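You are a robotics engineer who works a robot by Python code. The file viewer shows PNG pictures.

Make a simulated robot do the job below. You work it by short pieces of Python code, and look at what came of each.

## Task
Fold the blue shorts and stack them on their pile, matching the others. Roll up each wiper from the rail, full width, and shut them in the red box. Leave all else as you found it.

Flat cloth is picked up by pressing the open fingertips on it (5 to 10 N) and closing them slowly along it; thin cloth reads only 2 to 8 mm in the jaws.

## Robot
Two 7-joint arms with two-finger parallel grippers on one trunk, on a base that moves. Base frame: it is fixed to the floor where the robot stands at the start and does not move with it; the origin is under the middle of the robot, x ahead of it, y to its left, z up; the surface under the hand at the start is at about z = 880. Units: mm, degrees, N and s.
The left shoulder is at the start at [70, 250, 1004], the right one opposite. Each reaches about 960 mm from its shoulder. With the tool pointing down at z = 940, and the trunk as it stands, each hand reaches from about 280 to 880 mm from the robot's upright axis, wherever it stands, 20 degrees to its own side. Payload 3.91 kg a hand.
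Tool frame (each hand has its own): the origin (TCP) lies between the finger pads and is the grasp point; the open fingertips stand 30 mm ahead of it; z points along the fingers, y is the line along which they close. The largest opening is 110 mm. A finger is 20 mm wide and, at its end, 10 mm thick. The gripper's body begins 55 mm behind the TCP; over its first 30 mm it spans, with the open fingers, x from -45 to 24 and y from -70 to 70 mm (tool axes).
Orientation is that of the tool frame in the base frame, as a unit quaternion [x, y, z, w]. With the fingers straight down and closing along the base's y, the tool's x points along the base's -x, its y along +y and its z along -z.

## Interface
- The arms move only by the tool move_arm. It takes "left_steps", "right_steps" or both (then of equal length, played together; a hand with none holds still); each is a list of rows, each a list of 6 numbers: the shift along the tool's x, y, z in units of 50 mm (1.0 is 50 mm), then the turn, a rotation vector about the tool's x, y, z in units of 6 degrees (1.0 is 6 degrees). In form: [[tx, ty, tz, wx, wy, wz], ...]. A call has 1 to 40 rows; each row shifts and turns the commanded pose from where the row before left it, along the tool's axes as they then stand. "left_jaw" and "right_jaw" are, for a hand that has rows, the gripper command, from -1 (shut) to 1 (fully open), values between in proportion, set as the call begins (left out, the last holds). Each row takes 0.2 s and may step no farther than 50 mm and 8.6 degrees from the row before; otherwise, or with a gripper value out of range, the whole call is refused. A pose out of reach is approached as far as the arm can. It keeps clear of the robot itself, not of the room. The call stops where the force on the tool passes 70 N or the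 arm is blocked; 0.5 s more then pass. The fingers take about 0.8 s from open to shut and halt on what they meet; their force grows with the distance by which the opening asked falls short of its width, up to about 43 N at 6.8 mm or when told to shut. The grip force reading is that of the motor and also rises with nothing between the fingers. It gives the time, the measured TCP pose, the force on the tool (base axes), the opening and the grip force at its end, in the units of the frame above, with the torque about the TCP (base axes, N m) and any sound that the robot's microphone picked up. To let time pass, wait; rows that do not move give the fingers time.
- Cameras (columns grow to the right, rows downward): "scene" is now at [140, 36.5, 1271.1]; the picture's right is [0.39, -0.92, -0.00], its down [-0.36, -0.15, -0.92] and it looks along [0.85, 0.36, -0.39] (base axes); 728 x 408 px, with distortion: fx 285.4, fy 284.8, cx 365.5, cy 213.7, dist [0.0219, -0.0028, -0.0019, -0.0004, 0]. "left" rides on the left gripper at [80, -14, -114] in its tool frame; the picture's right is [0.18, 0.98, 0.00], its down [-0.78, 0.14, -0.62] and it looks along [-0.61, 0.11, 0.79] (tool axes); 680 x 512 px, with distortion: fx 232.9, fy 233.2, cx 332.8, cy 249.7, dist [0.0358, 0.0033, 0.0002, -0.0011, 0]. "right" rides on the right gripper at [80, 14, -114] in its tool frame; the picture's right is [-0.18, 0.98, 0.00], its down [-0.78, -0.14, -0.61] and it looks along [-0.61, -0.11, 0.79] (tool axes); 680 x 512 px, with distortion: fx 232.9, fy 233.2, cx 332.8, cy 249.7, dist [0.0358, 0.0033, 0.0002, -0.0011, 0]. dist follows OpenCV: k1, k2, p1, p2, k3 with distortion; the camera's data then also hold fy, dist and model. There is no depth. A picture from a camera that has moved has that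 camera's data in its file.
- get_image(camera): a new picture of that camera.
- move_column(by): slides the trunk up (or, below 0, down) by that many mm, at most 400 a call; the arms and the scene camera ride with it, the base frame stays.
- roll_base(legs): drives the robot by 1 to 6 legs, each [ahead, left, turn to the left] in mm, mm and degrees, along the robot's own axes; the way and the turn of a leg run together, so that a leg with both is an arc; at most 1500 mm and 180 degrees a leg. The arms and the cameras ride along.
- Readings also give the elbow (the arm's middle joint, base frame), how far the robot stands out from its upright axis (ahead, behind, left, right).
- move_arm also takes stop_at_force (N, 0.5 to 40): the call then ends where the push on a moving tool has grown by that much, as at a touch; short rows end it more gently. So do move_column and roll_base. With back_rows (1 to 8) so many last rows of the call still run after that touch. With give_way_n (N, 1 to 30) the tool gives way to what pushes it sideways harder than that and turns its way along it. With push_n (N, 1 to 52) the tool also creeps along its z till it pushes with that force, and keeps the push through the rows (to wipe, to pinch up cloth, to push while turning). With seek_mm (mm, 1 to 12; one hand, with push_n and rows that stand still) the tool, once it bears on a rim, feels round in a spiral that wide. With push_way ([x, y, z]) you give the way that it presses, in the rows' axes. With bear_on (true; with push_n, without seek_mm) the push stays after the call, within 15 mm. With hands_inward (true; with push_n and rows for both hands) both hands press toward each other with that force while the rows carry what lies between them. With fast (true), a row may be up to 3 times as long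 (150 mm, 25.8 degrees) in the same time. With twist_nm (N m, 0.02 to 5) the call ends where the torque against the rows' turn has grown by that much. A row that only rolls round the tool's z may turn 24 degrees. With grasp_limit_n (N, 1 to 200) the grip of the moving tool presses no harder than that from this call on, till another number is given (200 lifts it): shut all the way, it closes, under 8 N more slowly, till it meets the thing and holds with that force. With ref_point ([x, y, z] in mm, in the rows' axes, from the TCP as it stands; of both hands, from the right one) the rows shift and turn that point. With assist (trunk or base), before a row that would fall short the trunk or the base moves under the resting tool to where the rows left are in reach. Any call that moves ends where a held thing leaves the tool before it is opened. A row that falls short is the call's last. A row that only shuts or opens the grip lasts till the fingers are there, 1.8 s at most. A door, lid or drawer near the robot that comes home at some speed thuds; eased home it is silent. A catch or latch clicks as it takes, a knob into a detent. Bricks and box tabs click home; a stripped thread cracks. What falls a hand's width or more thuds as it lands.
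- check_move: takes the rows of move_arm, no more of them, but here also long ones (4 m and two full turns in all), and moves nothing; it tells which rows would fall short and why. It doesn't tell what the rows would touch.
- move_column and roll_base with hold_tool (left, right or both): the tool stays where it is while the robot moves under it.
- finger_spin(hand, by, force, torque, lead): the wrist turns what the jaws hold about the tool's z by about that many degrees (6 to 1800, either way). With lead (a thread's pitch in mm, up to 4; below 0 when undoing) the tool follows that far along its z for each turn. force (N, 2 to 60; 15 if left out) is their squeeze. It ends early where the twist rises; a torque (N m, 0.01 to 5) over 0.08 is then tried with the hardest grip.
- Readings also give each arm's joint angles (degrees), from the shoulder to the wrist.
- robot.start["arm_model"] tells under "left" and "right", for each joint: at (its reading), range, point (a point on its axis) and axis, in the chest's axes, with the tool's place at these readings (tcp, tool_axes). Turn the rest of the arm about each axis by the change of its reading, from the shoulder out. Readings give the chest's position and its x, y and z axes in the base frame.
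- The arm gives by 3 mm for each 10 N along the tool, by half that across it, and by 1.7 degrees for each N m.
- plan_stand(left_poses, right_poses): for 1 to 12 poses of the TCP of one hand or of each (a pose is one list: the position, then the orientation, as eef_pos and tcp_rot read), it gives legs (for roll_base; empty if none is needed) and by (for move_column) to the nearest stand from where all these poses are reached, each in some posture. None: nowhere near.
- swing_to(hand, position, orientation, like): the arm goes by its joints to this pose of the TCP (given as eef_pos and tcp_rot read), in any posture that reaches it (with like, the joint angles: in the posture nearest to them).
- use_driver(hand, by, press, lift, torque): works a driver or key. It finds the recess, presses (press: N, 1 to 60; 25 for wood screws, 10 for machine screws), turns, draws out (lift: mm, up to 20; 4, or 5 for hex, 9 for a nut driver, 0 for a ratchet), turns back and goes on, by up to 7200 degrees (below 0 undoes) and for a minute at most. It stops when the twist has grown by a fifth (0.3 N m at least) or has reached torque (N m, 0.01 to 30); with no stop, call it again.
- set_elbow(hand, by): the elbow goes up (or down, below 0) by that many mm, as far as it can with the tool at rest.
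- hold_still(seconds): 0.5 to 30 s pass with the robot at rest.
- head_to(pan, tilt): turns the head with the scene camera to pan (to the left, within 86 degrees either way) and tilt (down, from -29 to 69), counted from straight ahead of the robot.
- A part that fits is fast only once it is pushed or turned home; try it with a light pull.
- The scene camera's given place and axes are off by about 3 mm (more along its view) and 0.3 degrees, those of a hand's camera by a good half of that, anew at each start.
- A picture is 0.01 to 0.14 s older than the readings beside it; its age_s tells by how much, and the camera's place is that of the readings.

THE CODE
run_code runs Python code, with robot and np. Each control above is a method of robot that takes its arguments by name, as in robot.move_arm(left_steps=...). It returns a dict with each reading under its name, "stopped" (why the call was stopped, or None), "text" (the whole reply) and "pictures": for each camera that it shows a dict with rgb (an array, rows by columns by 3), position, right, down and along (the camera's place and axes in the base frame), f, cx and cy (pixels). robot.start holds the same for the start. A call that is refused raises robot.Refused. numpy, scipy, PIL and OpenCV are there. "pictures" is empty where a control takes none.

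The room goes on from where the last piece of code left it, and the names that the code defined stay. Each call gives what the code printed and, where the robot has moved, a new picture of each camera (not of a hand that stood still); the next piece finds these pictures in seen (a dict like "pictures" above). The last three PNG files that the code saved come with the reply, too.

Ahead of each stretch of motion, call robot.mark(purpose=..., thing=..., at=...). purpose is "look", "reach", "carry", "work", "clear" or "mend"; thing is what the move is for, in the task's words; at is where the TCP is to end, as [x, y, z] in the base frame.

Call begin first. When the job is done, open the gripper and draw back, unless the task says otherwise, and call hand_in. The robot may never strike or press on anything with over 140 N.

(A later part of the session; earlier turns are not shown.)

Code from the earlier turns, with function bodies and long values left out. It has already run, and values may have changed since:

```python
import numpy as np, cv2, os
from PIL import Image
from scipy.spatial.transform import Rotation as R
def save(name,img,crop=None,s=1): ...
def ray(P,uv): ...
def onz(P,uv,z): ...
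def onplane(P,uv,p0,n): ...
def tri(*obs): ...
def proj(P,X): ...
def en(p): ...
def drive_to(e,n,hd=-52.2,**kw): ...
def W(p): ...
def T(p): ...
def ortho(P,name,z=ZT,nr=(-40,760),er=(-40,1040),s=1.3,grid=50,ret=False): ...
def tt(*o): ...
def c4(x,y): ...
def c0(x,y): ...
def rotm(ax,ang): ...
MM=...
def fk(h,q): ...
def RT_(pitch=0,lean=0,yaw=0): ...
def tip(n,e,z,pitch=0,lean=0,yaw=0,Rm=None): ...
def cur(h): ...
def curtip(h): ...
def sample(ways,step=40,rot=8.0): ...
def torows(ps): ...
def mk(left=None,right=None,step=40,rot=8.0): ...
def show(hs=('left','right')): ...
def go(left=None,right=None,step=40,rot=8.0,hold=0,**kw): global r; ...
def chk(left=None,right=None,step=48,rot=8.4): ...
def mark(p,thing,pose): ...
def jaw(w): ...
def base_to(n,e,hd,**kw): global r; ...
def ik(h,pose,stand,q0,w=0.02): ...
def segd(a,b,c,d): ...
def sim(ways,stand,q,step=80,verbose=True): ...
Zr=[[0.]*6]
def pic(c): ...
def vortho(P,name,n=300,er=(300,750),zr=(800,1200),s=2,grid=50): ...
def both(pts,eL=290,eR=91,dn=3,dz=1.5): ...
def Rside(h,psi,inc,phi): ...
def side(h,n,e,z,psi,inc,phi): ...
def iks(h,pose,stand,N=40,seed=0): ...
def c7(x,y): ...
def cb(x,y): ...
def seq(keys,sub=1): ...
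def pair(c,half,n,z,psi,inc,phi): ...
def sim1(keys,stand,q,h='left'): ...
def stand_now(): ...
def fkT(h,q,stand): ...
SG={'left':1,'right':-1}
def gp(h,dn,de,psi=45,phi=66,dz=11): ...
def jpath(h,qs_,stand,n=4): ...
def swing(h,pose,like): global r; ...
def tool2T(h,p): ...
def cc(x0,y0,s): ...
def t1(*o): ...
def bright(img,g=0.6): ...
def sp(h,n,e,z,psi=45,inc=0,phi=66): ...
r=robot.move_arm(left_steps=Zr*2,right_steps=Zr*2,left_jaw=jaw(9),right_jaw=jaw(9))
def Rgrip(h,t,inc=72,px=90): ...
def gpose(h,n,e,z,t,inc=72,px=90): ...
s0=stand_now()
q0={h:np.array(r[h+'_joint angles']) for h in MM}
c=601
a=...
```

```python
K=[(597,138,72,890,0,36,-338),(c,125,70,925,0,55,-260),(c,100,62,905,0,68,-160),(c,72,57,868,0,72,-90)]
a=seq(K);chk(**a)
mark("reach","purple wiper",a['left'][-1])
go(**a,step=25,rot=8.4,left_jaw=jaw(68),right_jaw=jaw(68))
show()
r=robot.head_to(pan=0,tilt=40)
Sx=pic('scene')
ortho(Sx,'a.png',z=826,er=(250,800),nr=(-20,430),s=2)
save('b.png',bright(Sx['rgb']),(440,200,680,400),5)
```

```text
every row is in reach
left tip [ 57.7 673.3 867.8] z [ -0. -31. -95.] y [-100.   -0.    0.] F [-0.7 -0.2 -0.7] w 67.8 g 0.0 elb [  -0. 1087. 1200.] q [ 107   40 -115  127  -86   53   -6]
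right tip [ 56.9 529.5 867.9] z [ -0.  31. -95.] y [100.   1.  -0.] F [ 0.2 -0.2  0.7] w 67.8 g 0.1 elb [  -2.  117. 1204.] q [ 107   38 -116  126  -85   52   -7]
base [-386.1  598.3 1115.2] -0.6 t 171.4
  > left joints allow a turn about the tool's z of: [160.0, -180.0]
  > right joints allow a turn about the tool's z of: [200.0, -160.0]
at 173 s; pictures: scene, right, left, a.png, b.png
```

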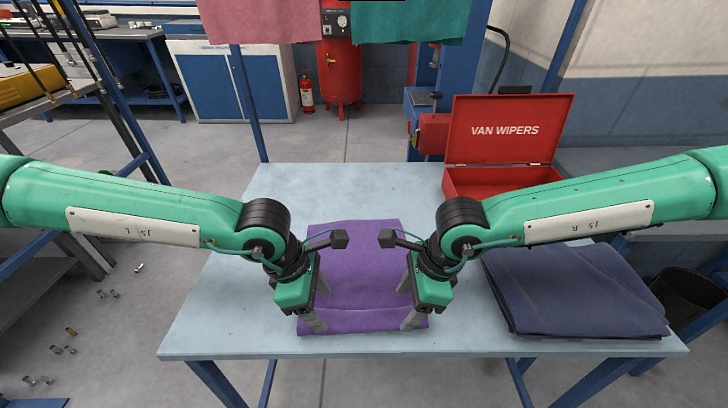

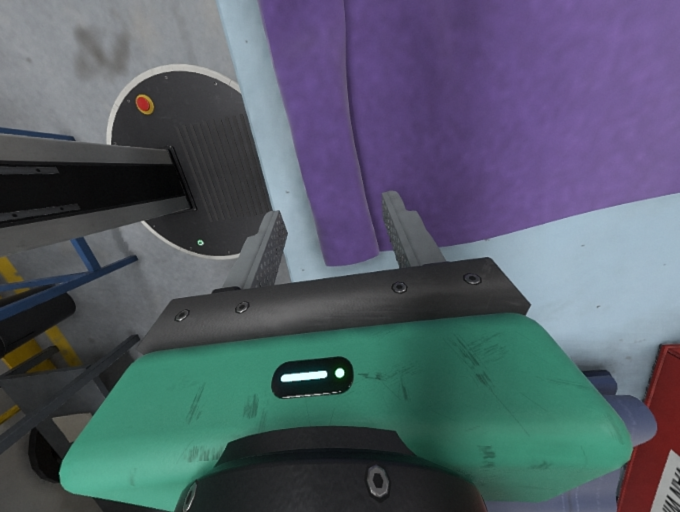

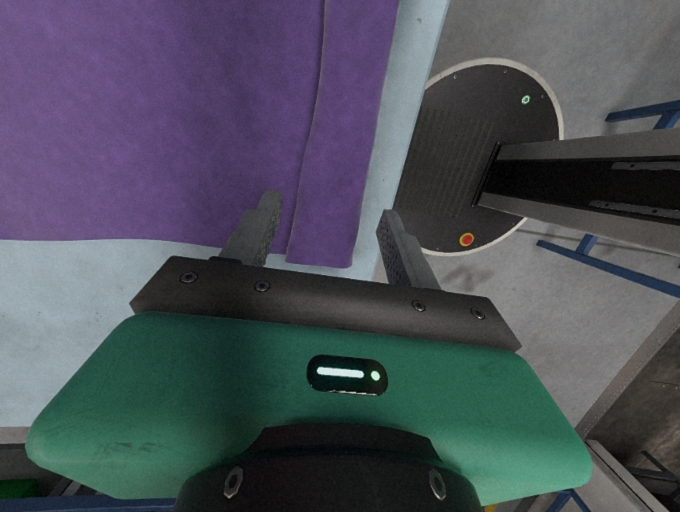

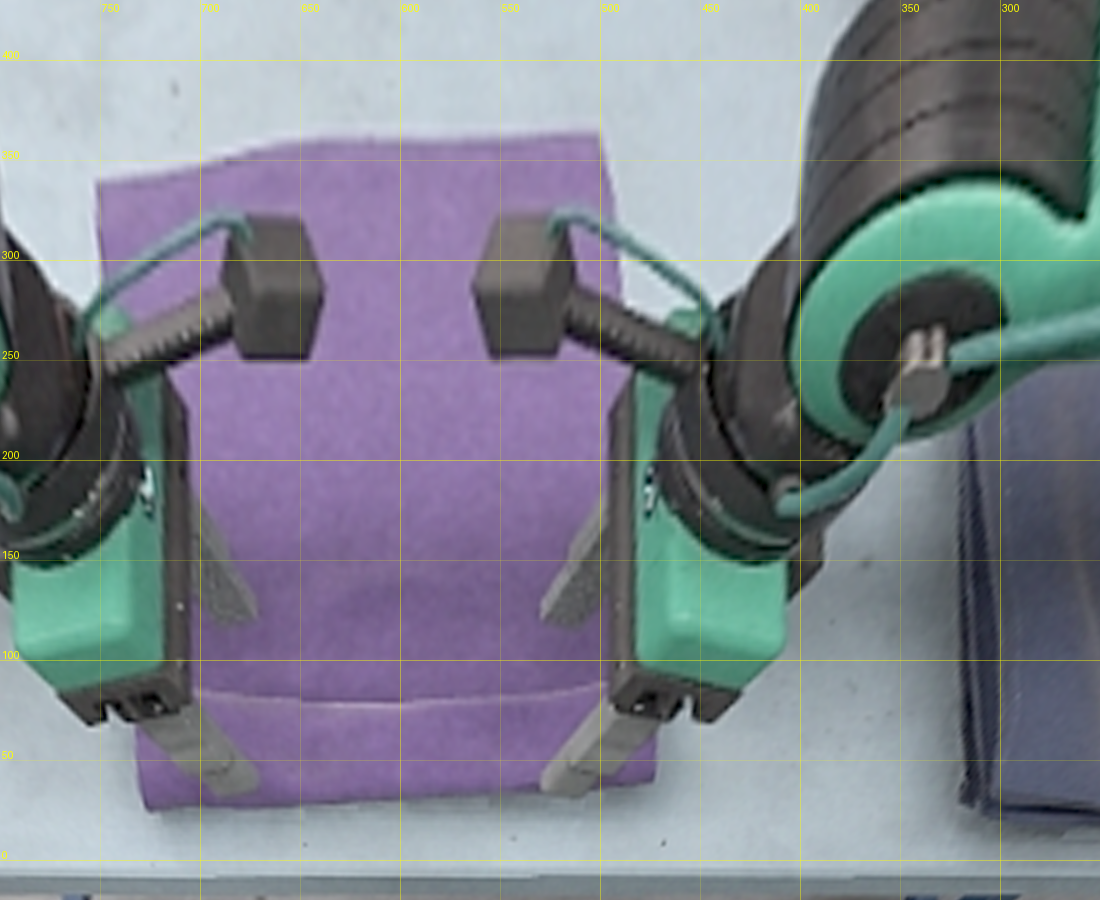

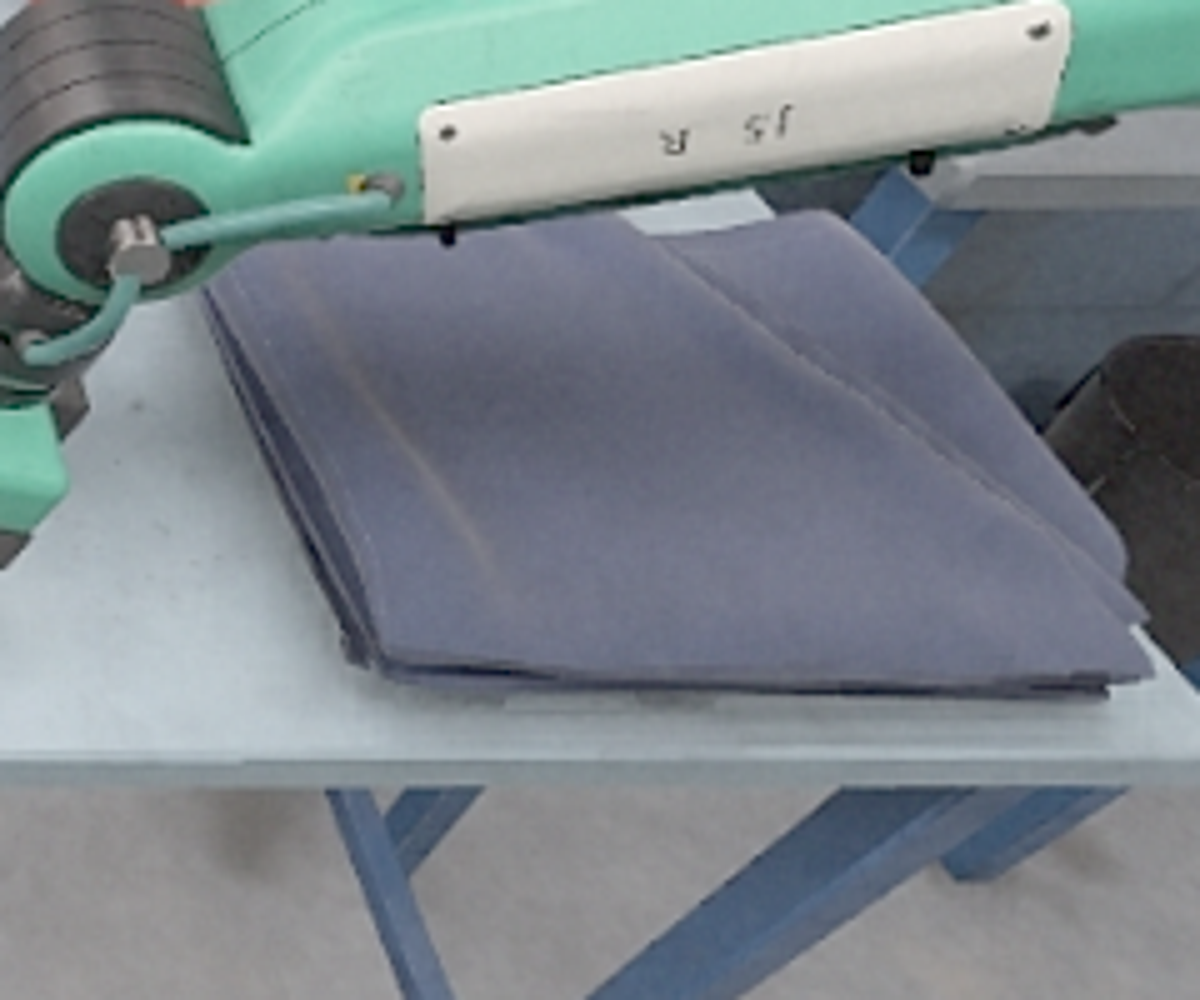

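```python
def two(name,z,er,nr,s=3,PL=None,PR=None,grid=20):
    a=ortho(PL or pic('left'),None,z=z,er=er,nr=nr,s=s,grid=grid,ret=True);b=ortho(PR or pic('right'),None,z=z,er=er,nr=nr,s=s,grid=grid,ret=True)
    im=Image.new('RGB',(a.width,a.height*2+6));im.paste(a,(0,0));im.paste(b,(0,a.height+6));im.save(name)
two('a.png',826,(440,780),(-10,130),s=4)
```

```text
at 173 s; pictures: a.png
```

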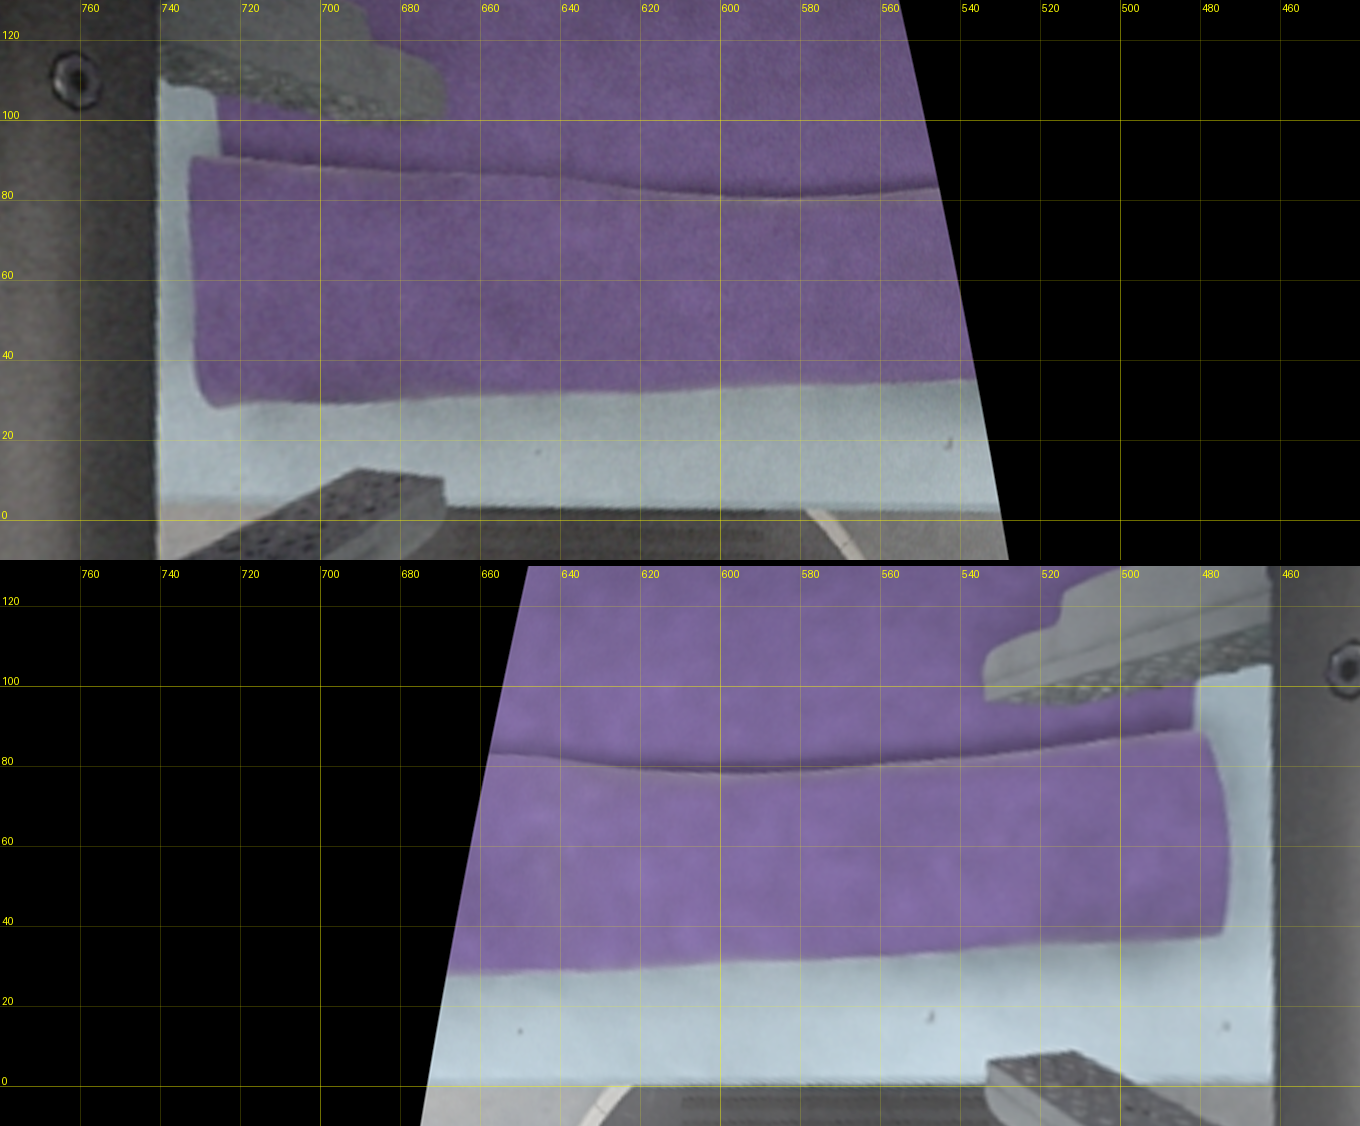

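```python
def G(n,z,t,half=72,dn=0,inc=72): return dict(left=gpose('left',n+dn,c+half,z,t,inc),right=gpose('right',n-dn,c-half,z,t,inc))
def GS(keys,**k):
    ps=[G(*a,**k) for a in keys];return {h:[p[h] for p in ps] for h in MM}
def jw(w): return dict(left_jaw=jaw(w),right_jaw=jaw(w))
def look(z=832,nr=(-10,150)):
    save('b.png',bright(pic('scene')['rgb']),(270,200,470,370),5)
    a=Image.fromarray(bright(pic('left')['rgb'],.7)).crop((200,0,460,280)).resize((780,840),Image.BICUBIC);b=Image.fromarray(bright(pic('right')['rgb'],.7)).crop((200,0,460,280)).resize((780,840),Image.BICUBIC)
    im=Image.new('RGB',(1566,840));im.paste(a,(0,0));im.paste(b,(786,0));im.save('a.png')
mark("work","purple wiper",G(50,827,0)['left'])
go(**GS([(59,827,0)]),step=15)
show()
go(**GS([(54,827,0)]),step=10,**jw(48))
go(**GS([(48,827,0)]),step=10,**jw(28))
show();look()
```

```text
left tip [ 58.6 672.7 826.8] z [ -0. -31. -95.] y [-100.   -0.    0.] F [-0.6 -0.3 -0.6] w 67.8 g 0.0 elb [   9. 1081. 1175.] q [ 102   38 -117  125  -92   51   -5]
right tip [ 59.2 529.1 827.2] z [  0.  30. -95.] y [100.   0.   0.] F [ 0.2 -0.2  0.7] w 67.8 g 0.1 elb [   8.  123. 1181.] q [ 103   36 -118  125  -92   50   -5]
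base [-386.   598.3 1115.2] -0.6 t 173.6
  > left joints allow a turn about the tool's z of: [160.0, -170.0]
  > right joints allow a turn about the tool's z of: [170.0, -160.0]
left tip [ 48.1 673.3 827.2] z [ -0. -31. -95.] y [-100.   -0.    0.] F [-0.8 -0.5 -0.8] w 28.1 g 0.8 elb [   8. 1083. 1175.] q [ 102   39 -118  127  -93   51   -3]
right tip [ 48.5 529.7 827.1] z [  0.  30. -95.] y [100.  -0.   0.] F [ 0.4 -0.2  0.4] w 27.8 g 0.1 elb [   8.  124. 1184.] q [ 104   36 -119  126  -92   49   -3]
base [-386.1  598.3 1114.8] -0.6 t 175.2
  > left joints allow a turn about the tool's z of: [160.0, -170.0]
  > right joints allow a turn about the tool's z of: [170.0, -160.0]
at 175 s; pictures: scene, right, left, b.png, a.png
```

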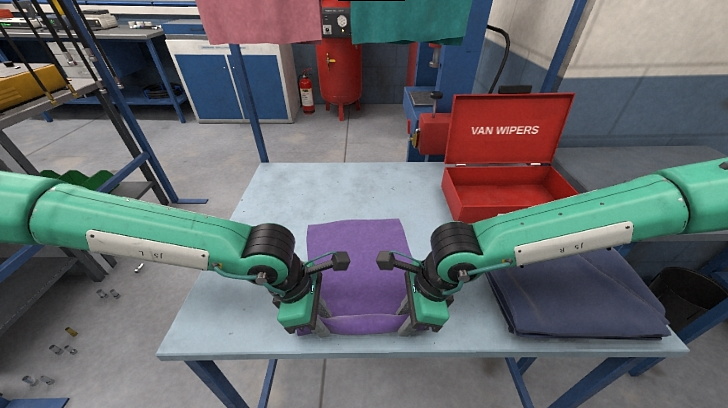

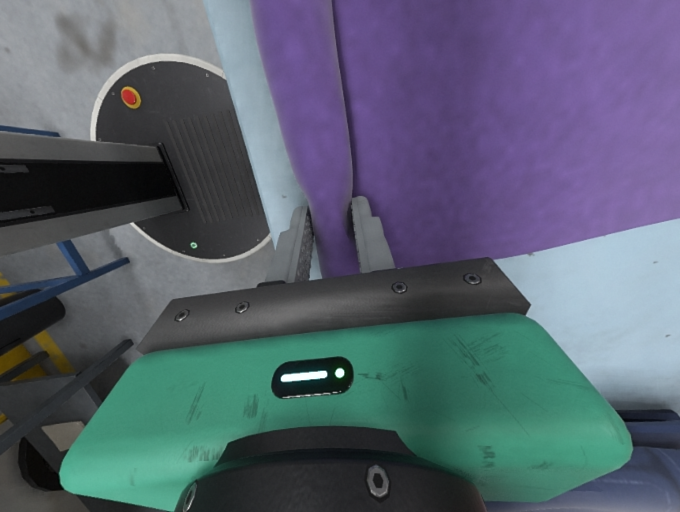

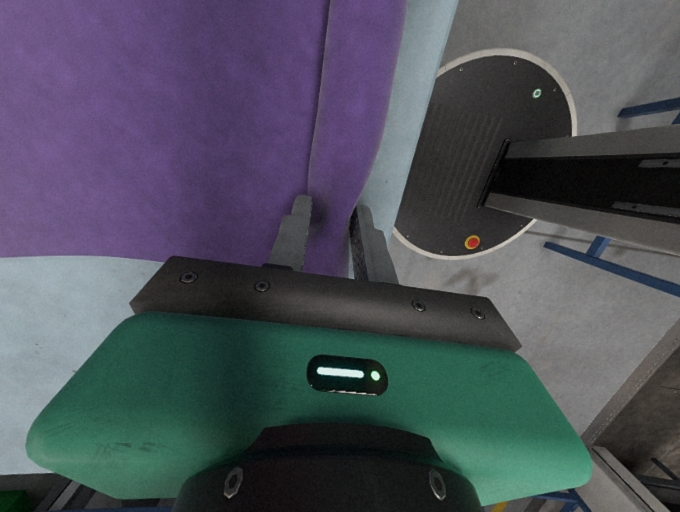

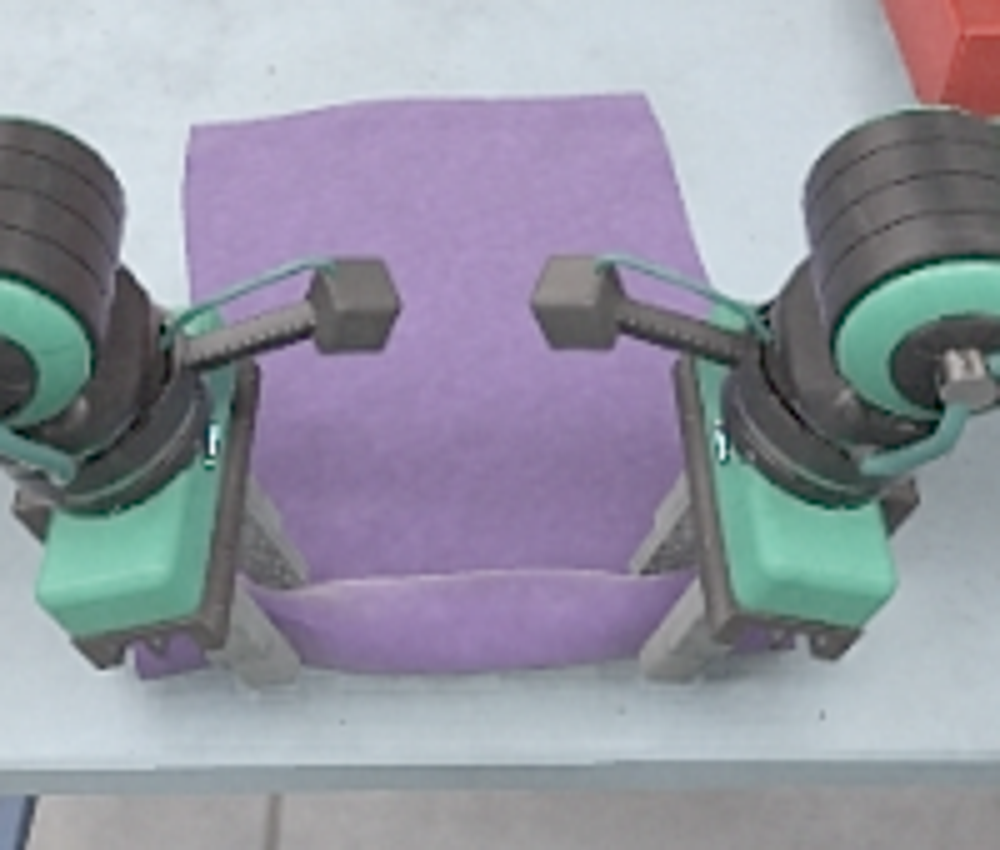

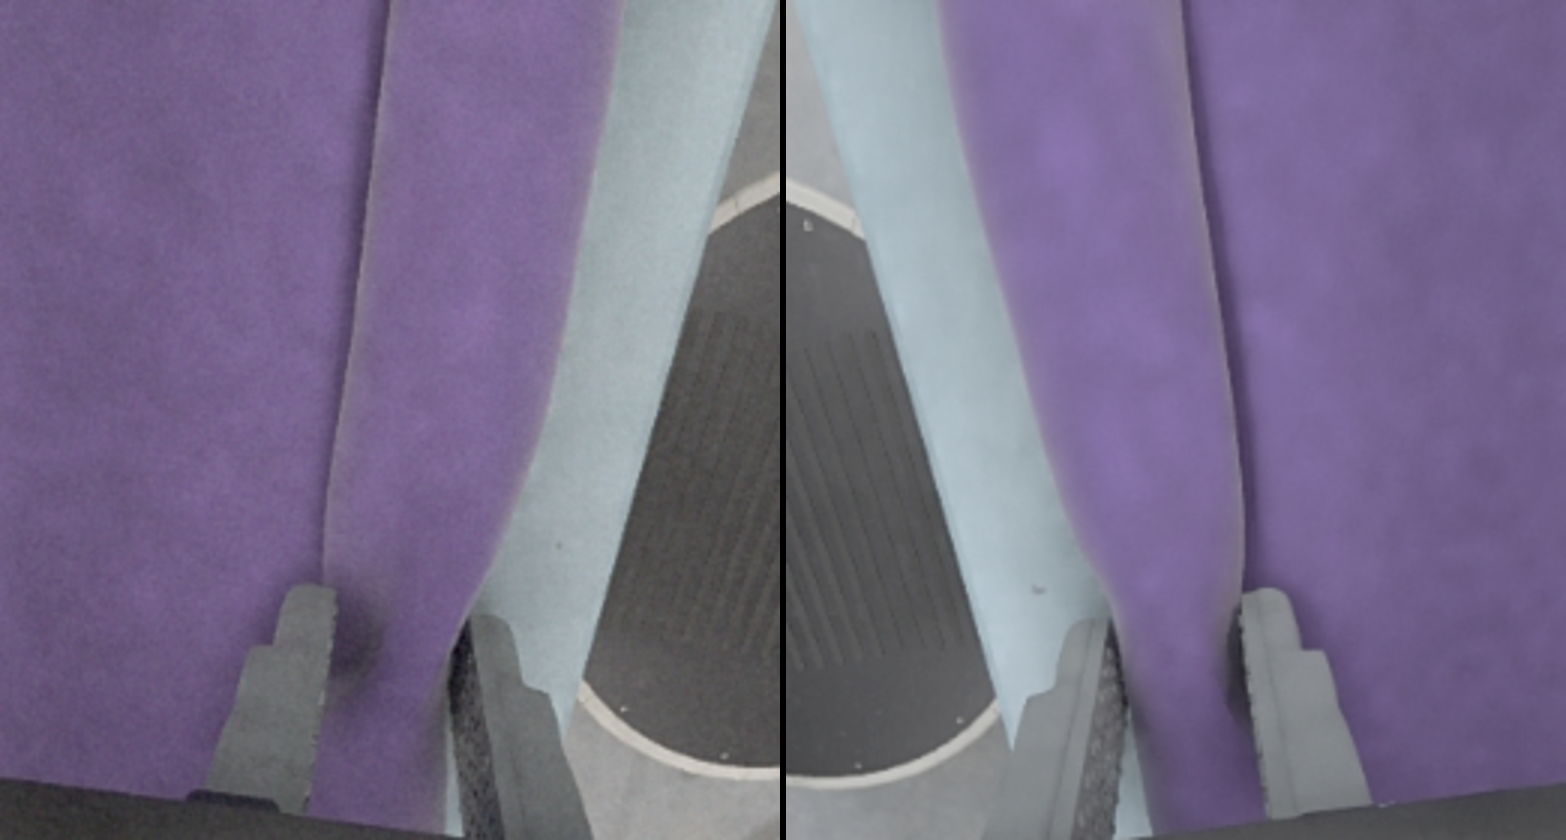

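```python
a=GS([(52,832,12),(68,840,35),(82,846,55)]);chk(**a)
r=robot.move_arm(left_steps=Zr*1,right_steps=Zr*1,**jw(15))
mark("work","purple wiper",a['left'][-1])
go(**a,step=15,rot=7)
show();look()
```

```text
every row is in reach
left tip [ 81.9 672.7 845.2] z [-78. -31. -55.] y [-58.   0.  82.] F [-0.4 -1.1 -0.5] w 13.5 g 0.2 elb [  47. 1026. 1095.] q [  87   29 -108   86  -36   87  -34]
right tip [ 81.6 528.7 846.2] z [-78.  32. -54.] y [ 57.   0. -82.] F [ 0.1 -0.2 -0.2] w 13.8 g 0.1 elb [  45.  176. 1096.] q [  88   28 -109   85  -35   87  -35]
base [-386.1  598.3 1118.1] -0.6 t 178.3
  > left joints allow a turn about the tool's z of: [150.0, -230.0]
  > right joints allow a turn about the tool's z of: [230.0, -150.0]
at 178 s; pictures: scene, right, left, b.png, a.png
```

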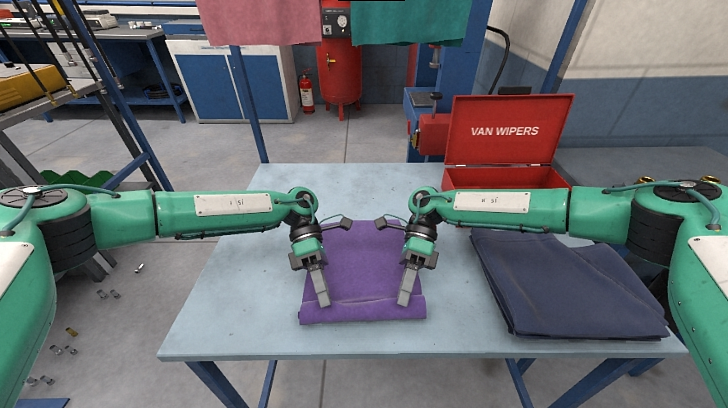

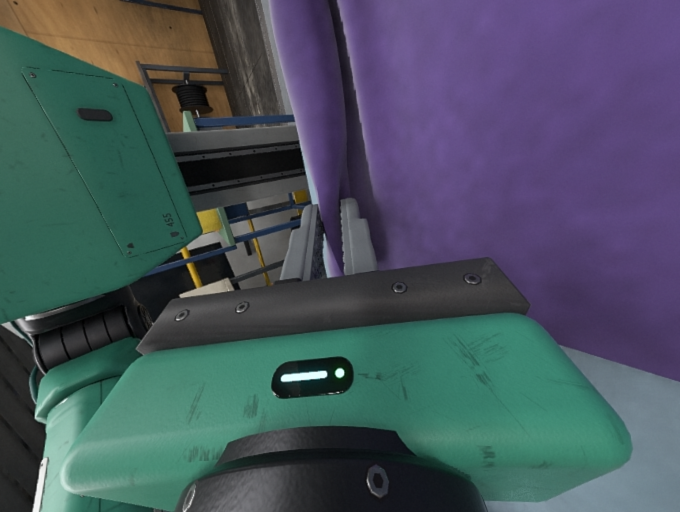

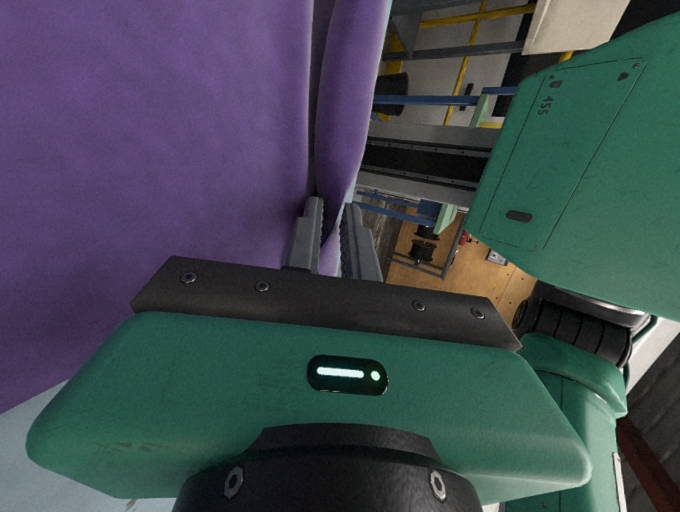

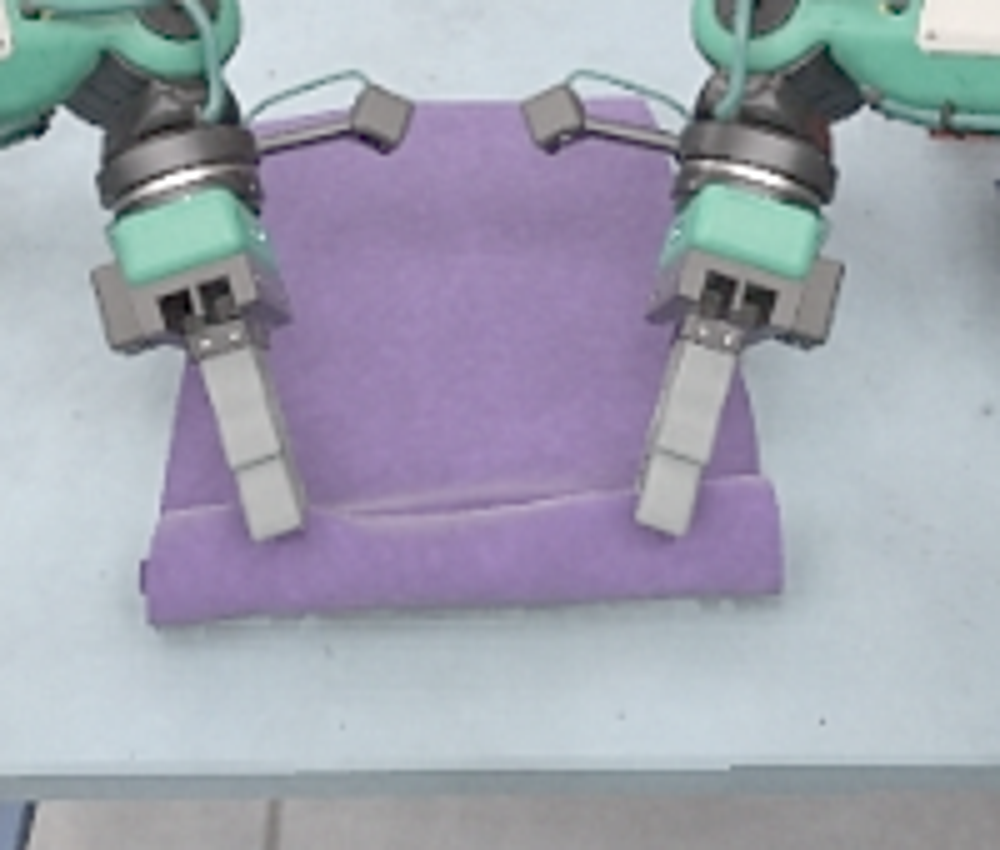

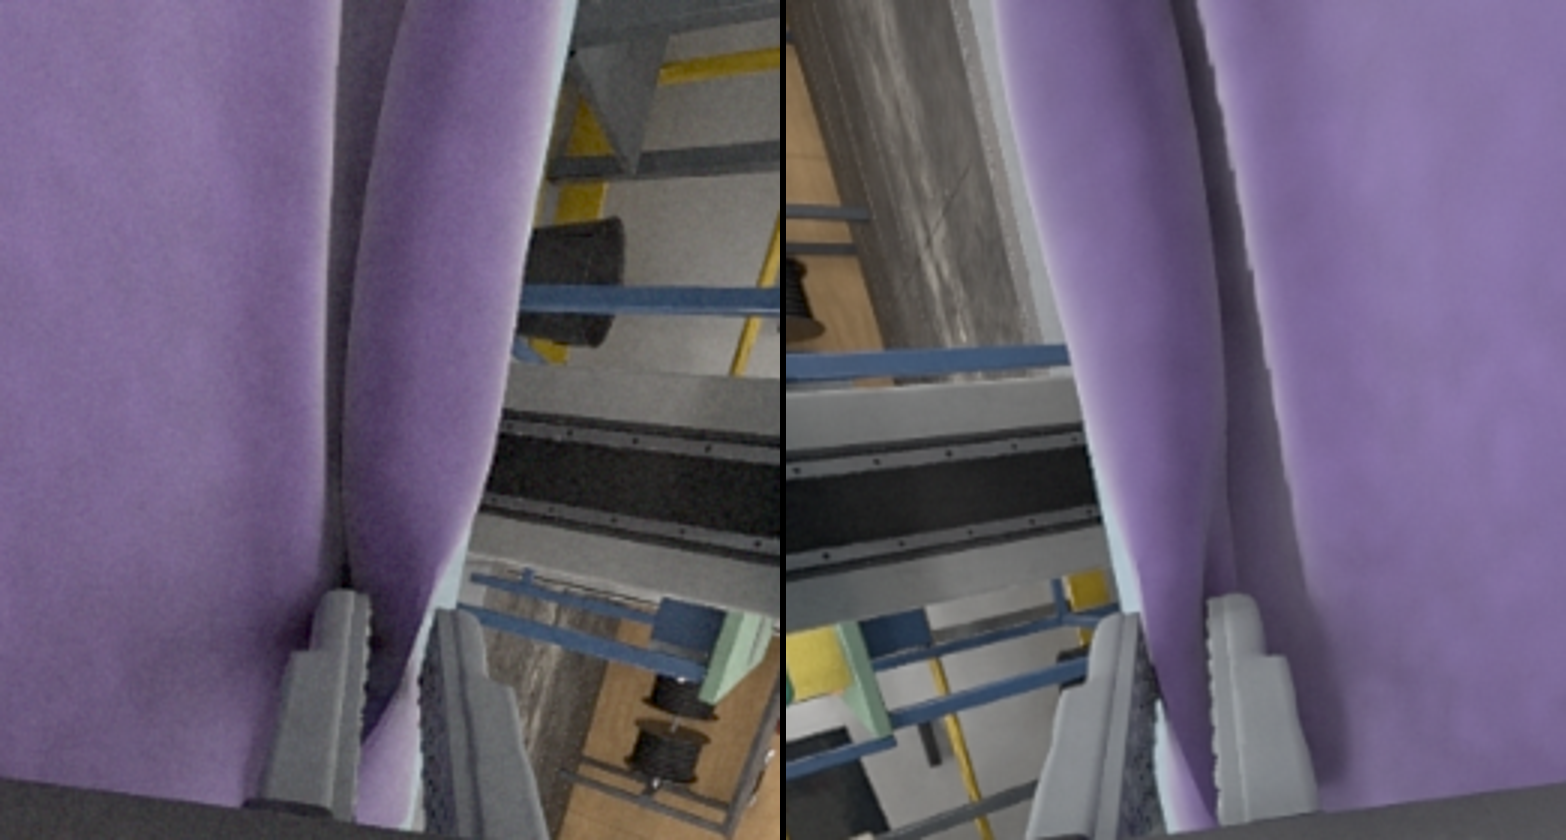

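```python
r=robot.move_arm(left_steps=Zr*2,right_steps=Zr*2,left_jaw=-1,right_jaw=-1,grasp_limit_n=4)
show()
go(**GS([(58,846,55)]),step=10)
show();look()
```

```text
left tip [ 82.1 672.8 845.7] z [-78. -31. -54.] y [-57.   0.  82.] F [-0.2 -1.  -0.4] w 2.4 g 5.8 elb [  47. 1026. 1094.] q [  87   29 -108   86  -36   87  -34]
right tip [ 82.4 529.  846.1] z [-78.  31. -54.] y [ 57.   0. -82.] F [ 0.3 -0.2  0.3] w 2.4 g 5.7 elb [  45.  177. 1095.] q [  87   28 -109   85  -35   88  -35]
base [-386.1  598.3 1118.1] -0.6 t 179.9
  > left_mean force: [-0.96, -0.38, -0.35]
  > right_mean force: [0.01, -0.38, 0.29]
  > left joints allow a turn about the tool's z of: [150.0, -230.0]
  > right joints allow a turn about the tool's z of: [230.0, -150.0]
left tip [ 57.3 673.  845.6] z [-78. -31. -55.] y [-57.  -1.  82.] F [-0.2 -1.1 -0.2] w 2.4 g 5.6 elb [  41. 1037. 1095.] q [  87   31 -108   91  -37   85  -32]
right tip [ 57.5 528.5 845.5] z [-78.  30. -55.] y [ 57.   0. -82.] F [ 0.4 -0.   0.2] w 2.4 g 6.3 elb [  40.  167. 1096.] q [  88   29 -109   90  -36   85  -33]
base [-386.1  598.3 1118.1] -0.6 t 180.9
  > left joints allow a turn about the tool's z of: [160.0, -230.0]
  > right joints allow a turn about the tool's z of: [230.0, -160.0]
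at 181 s; pictures: scene, right, left, b.png, a.png
```

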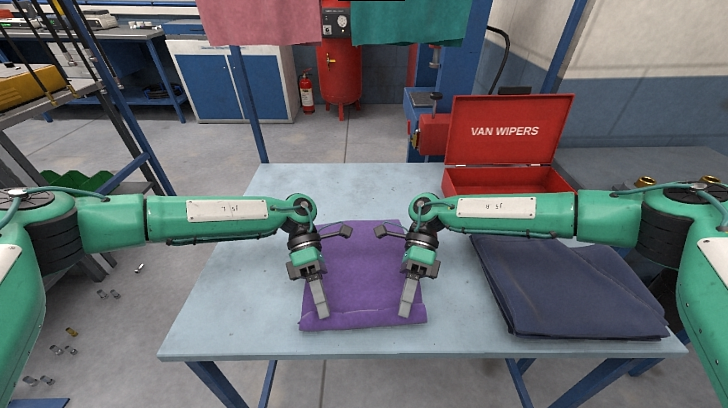

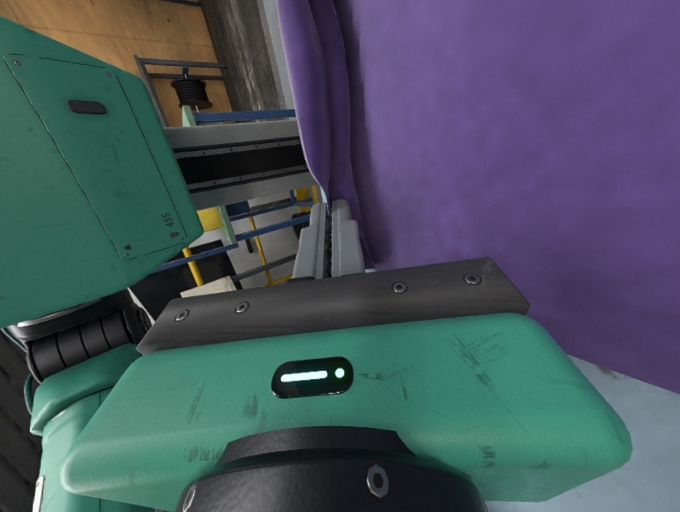

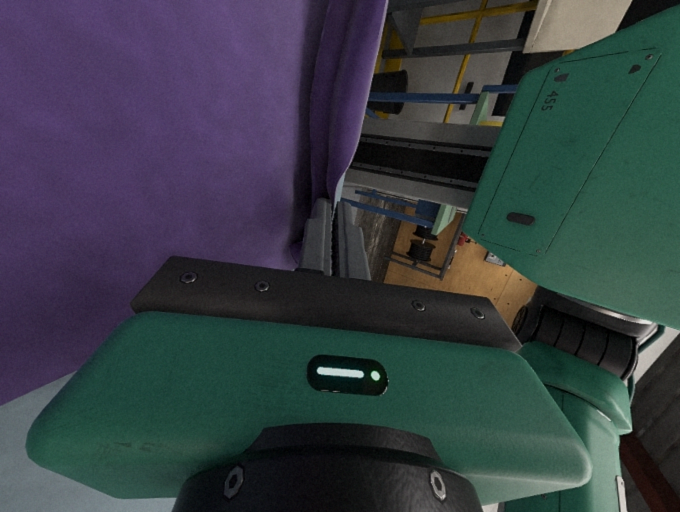

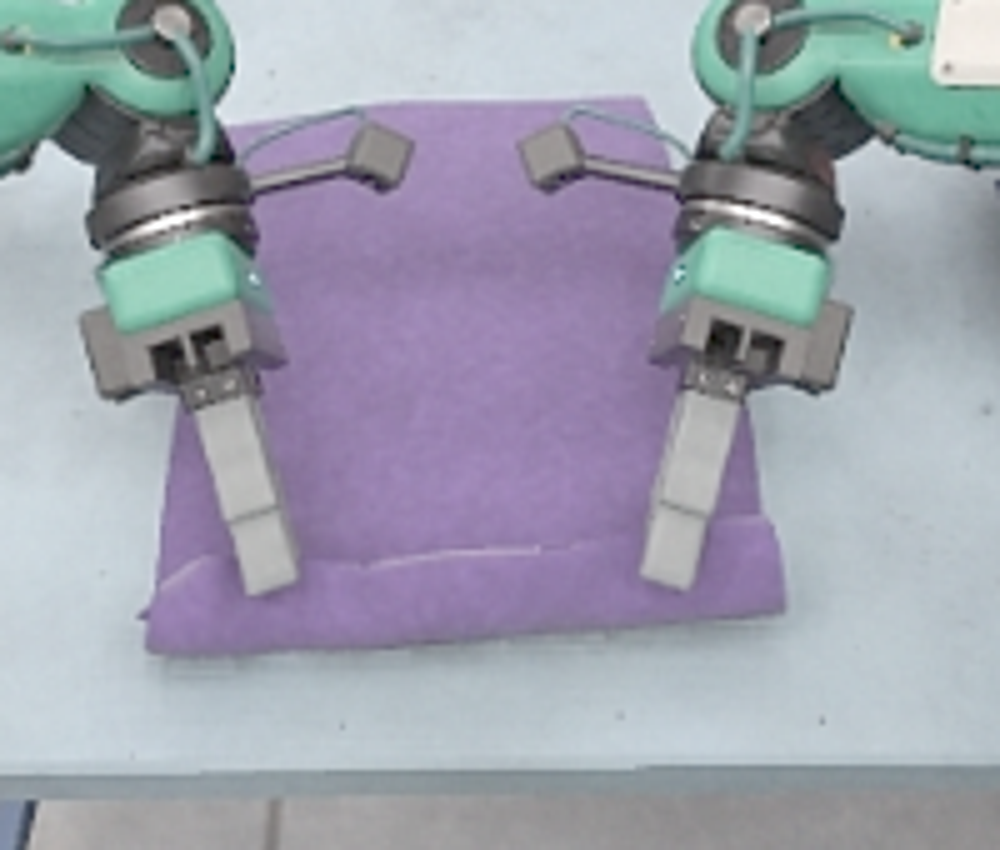

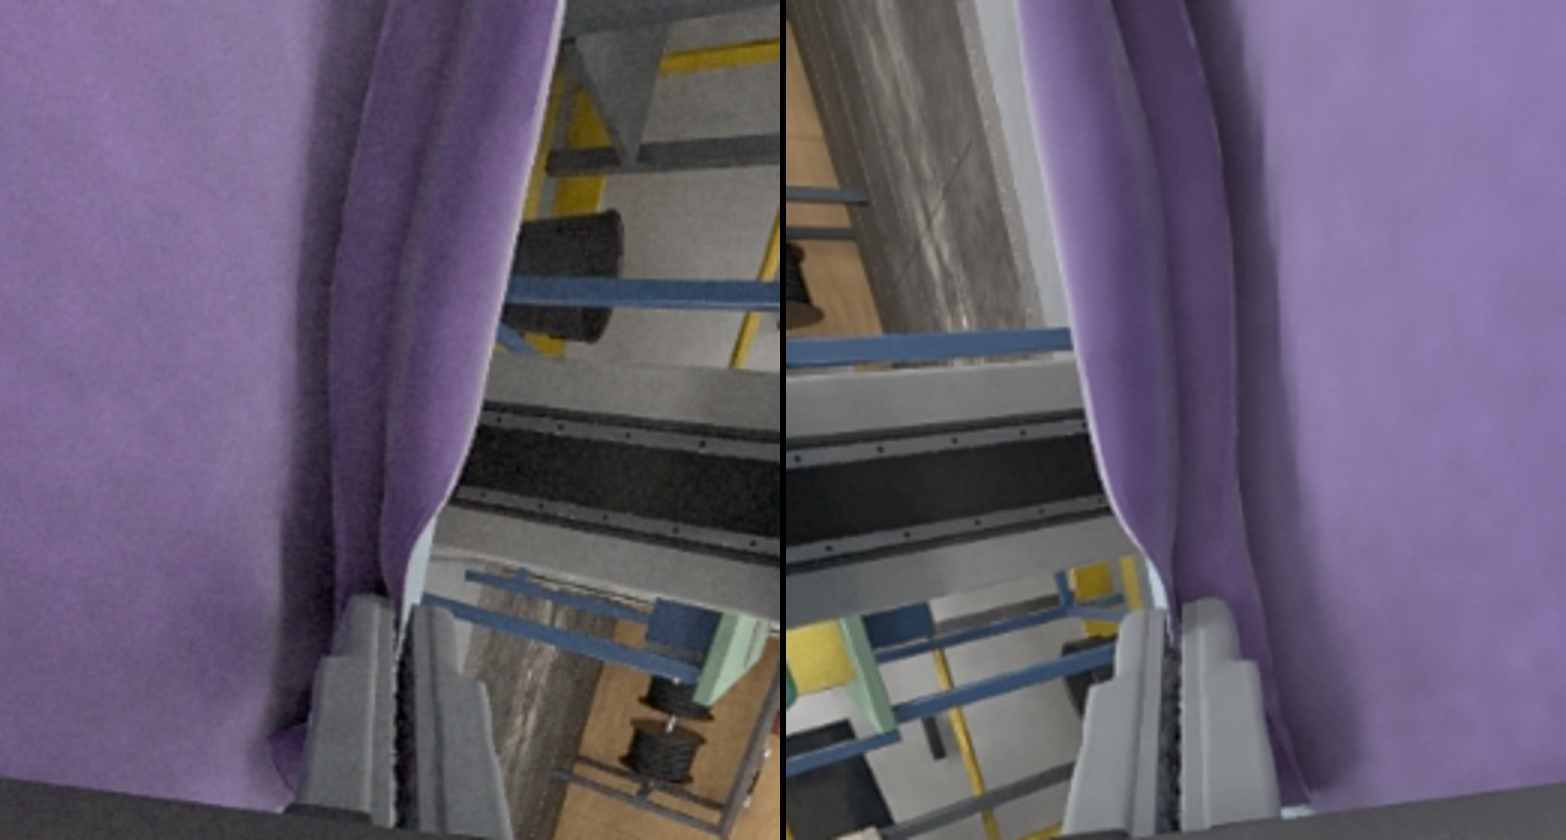

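```python
mark("work","purple wiper",G(93,845,55)['left'])
go(**GS([(76,849,55),(93,845,55)]),step=10)
r=robot.move_arm(left_steps=Zr*1,right_steps=Zr*1,grasp_limit_n=200,**jw(14))
go(**GS([(108,860,50),(100,872,25),(86,868,0)]),step=15,rot=8.4,**jw(14))
show();look()
two('c.png',832,(440,780),(10,150),s=4)
```

```text
left tip [ 85.9 673.5 867.7] z [  1. -31. -95.] y [-100.    0.   -1.] F [-0.4 -0.6 -0.8] w 14.3 g 0.1 elb [   2. 1083. 1200.] q [ 107   39 -115  122  -83   53  -12]
right tip [ 86.1 528.9 867.6] z [  0.  31. -95.] y [100.  -1.   0.] F [ 0.4 -0.3  0.2] w 13.5 g 0.1 elb [   2.  123. 1207.] q [ 108   37 -117  121  -82   52  -11]
base [-386.1  598.3 1114.1] -0.6 t 185.5
  > left joints allow a turn about the tool's z of: [160.0, -200.0]
  > right joints allow a turn about the tool's z of: [200.0, -160.0]
at 185 s; pictures: scene, right, left, b.png, a.png, c.png
```

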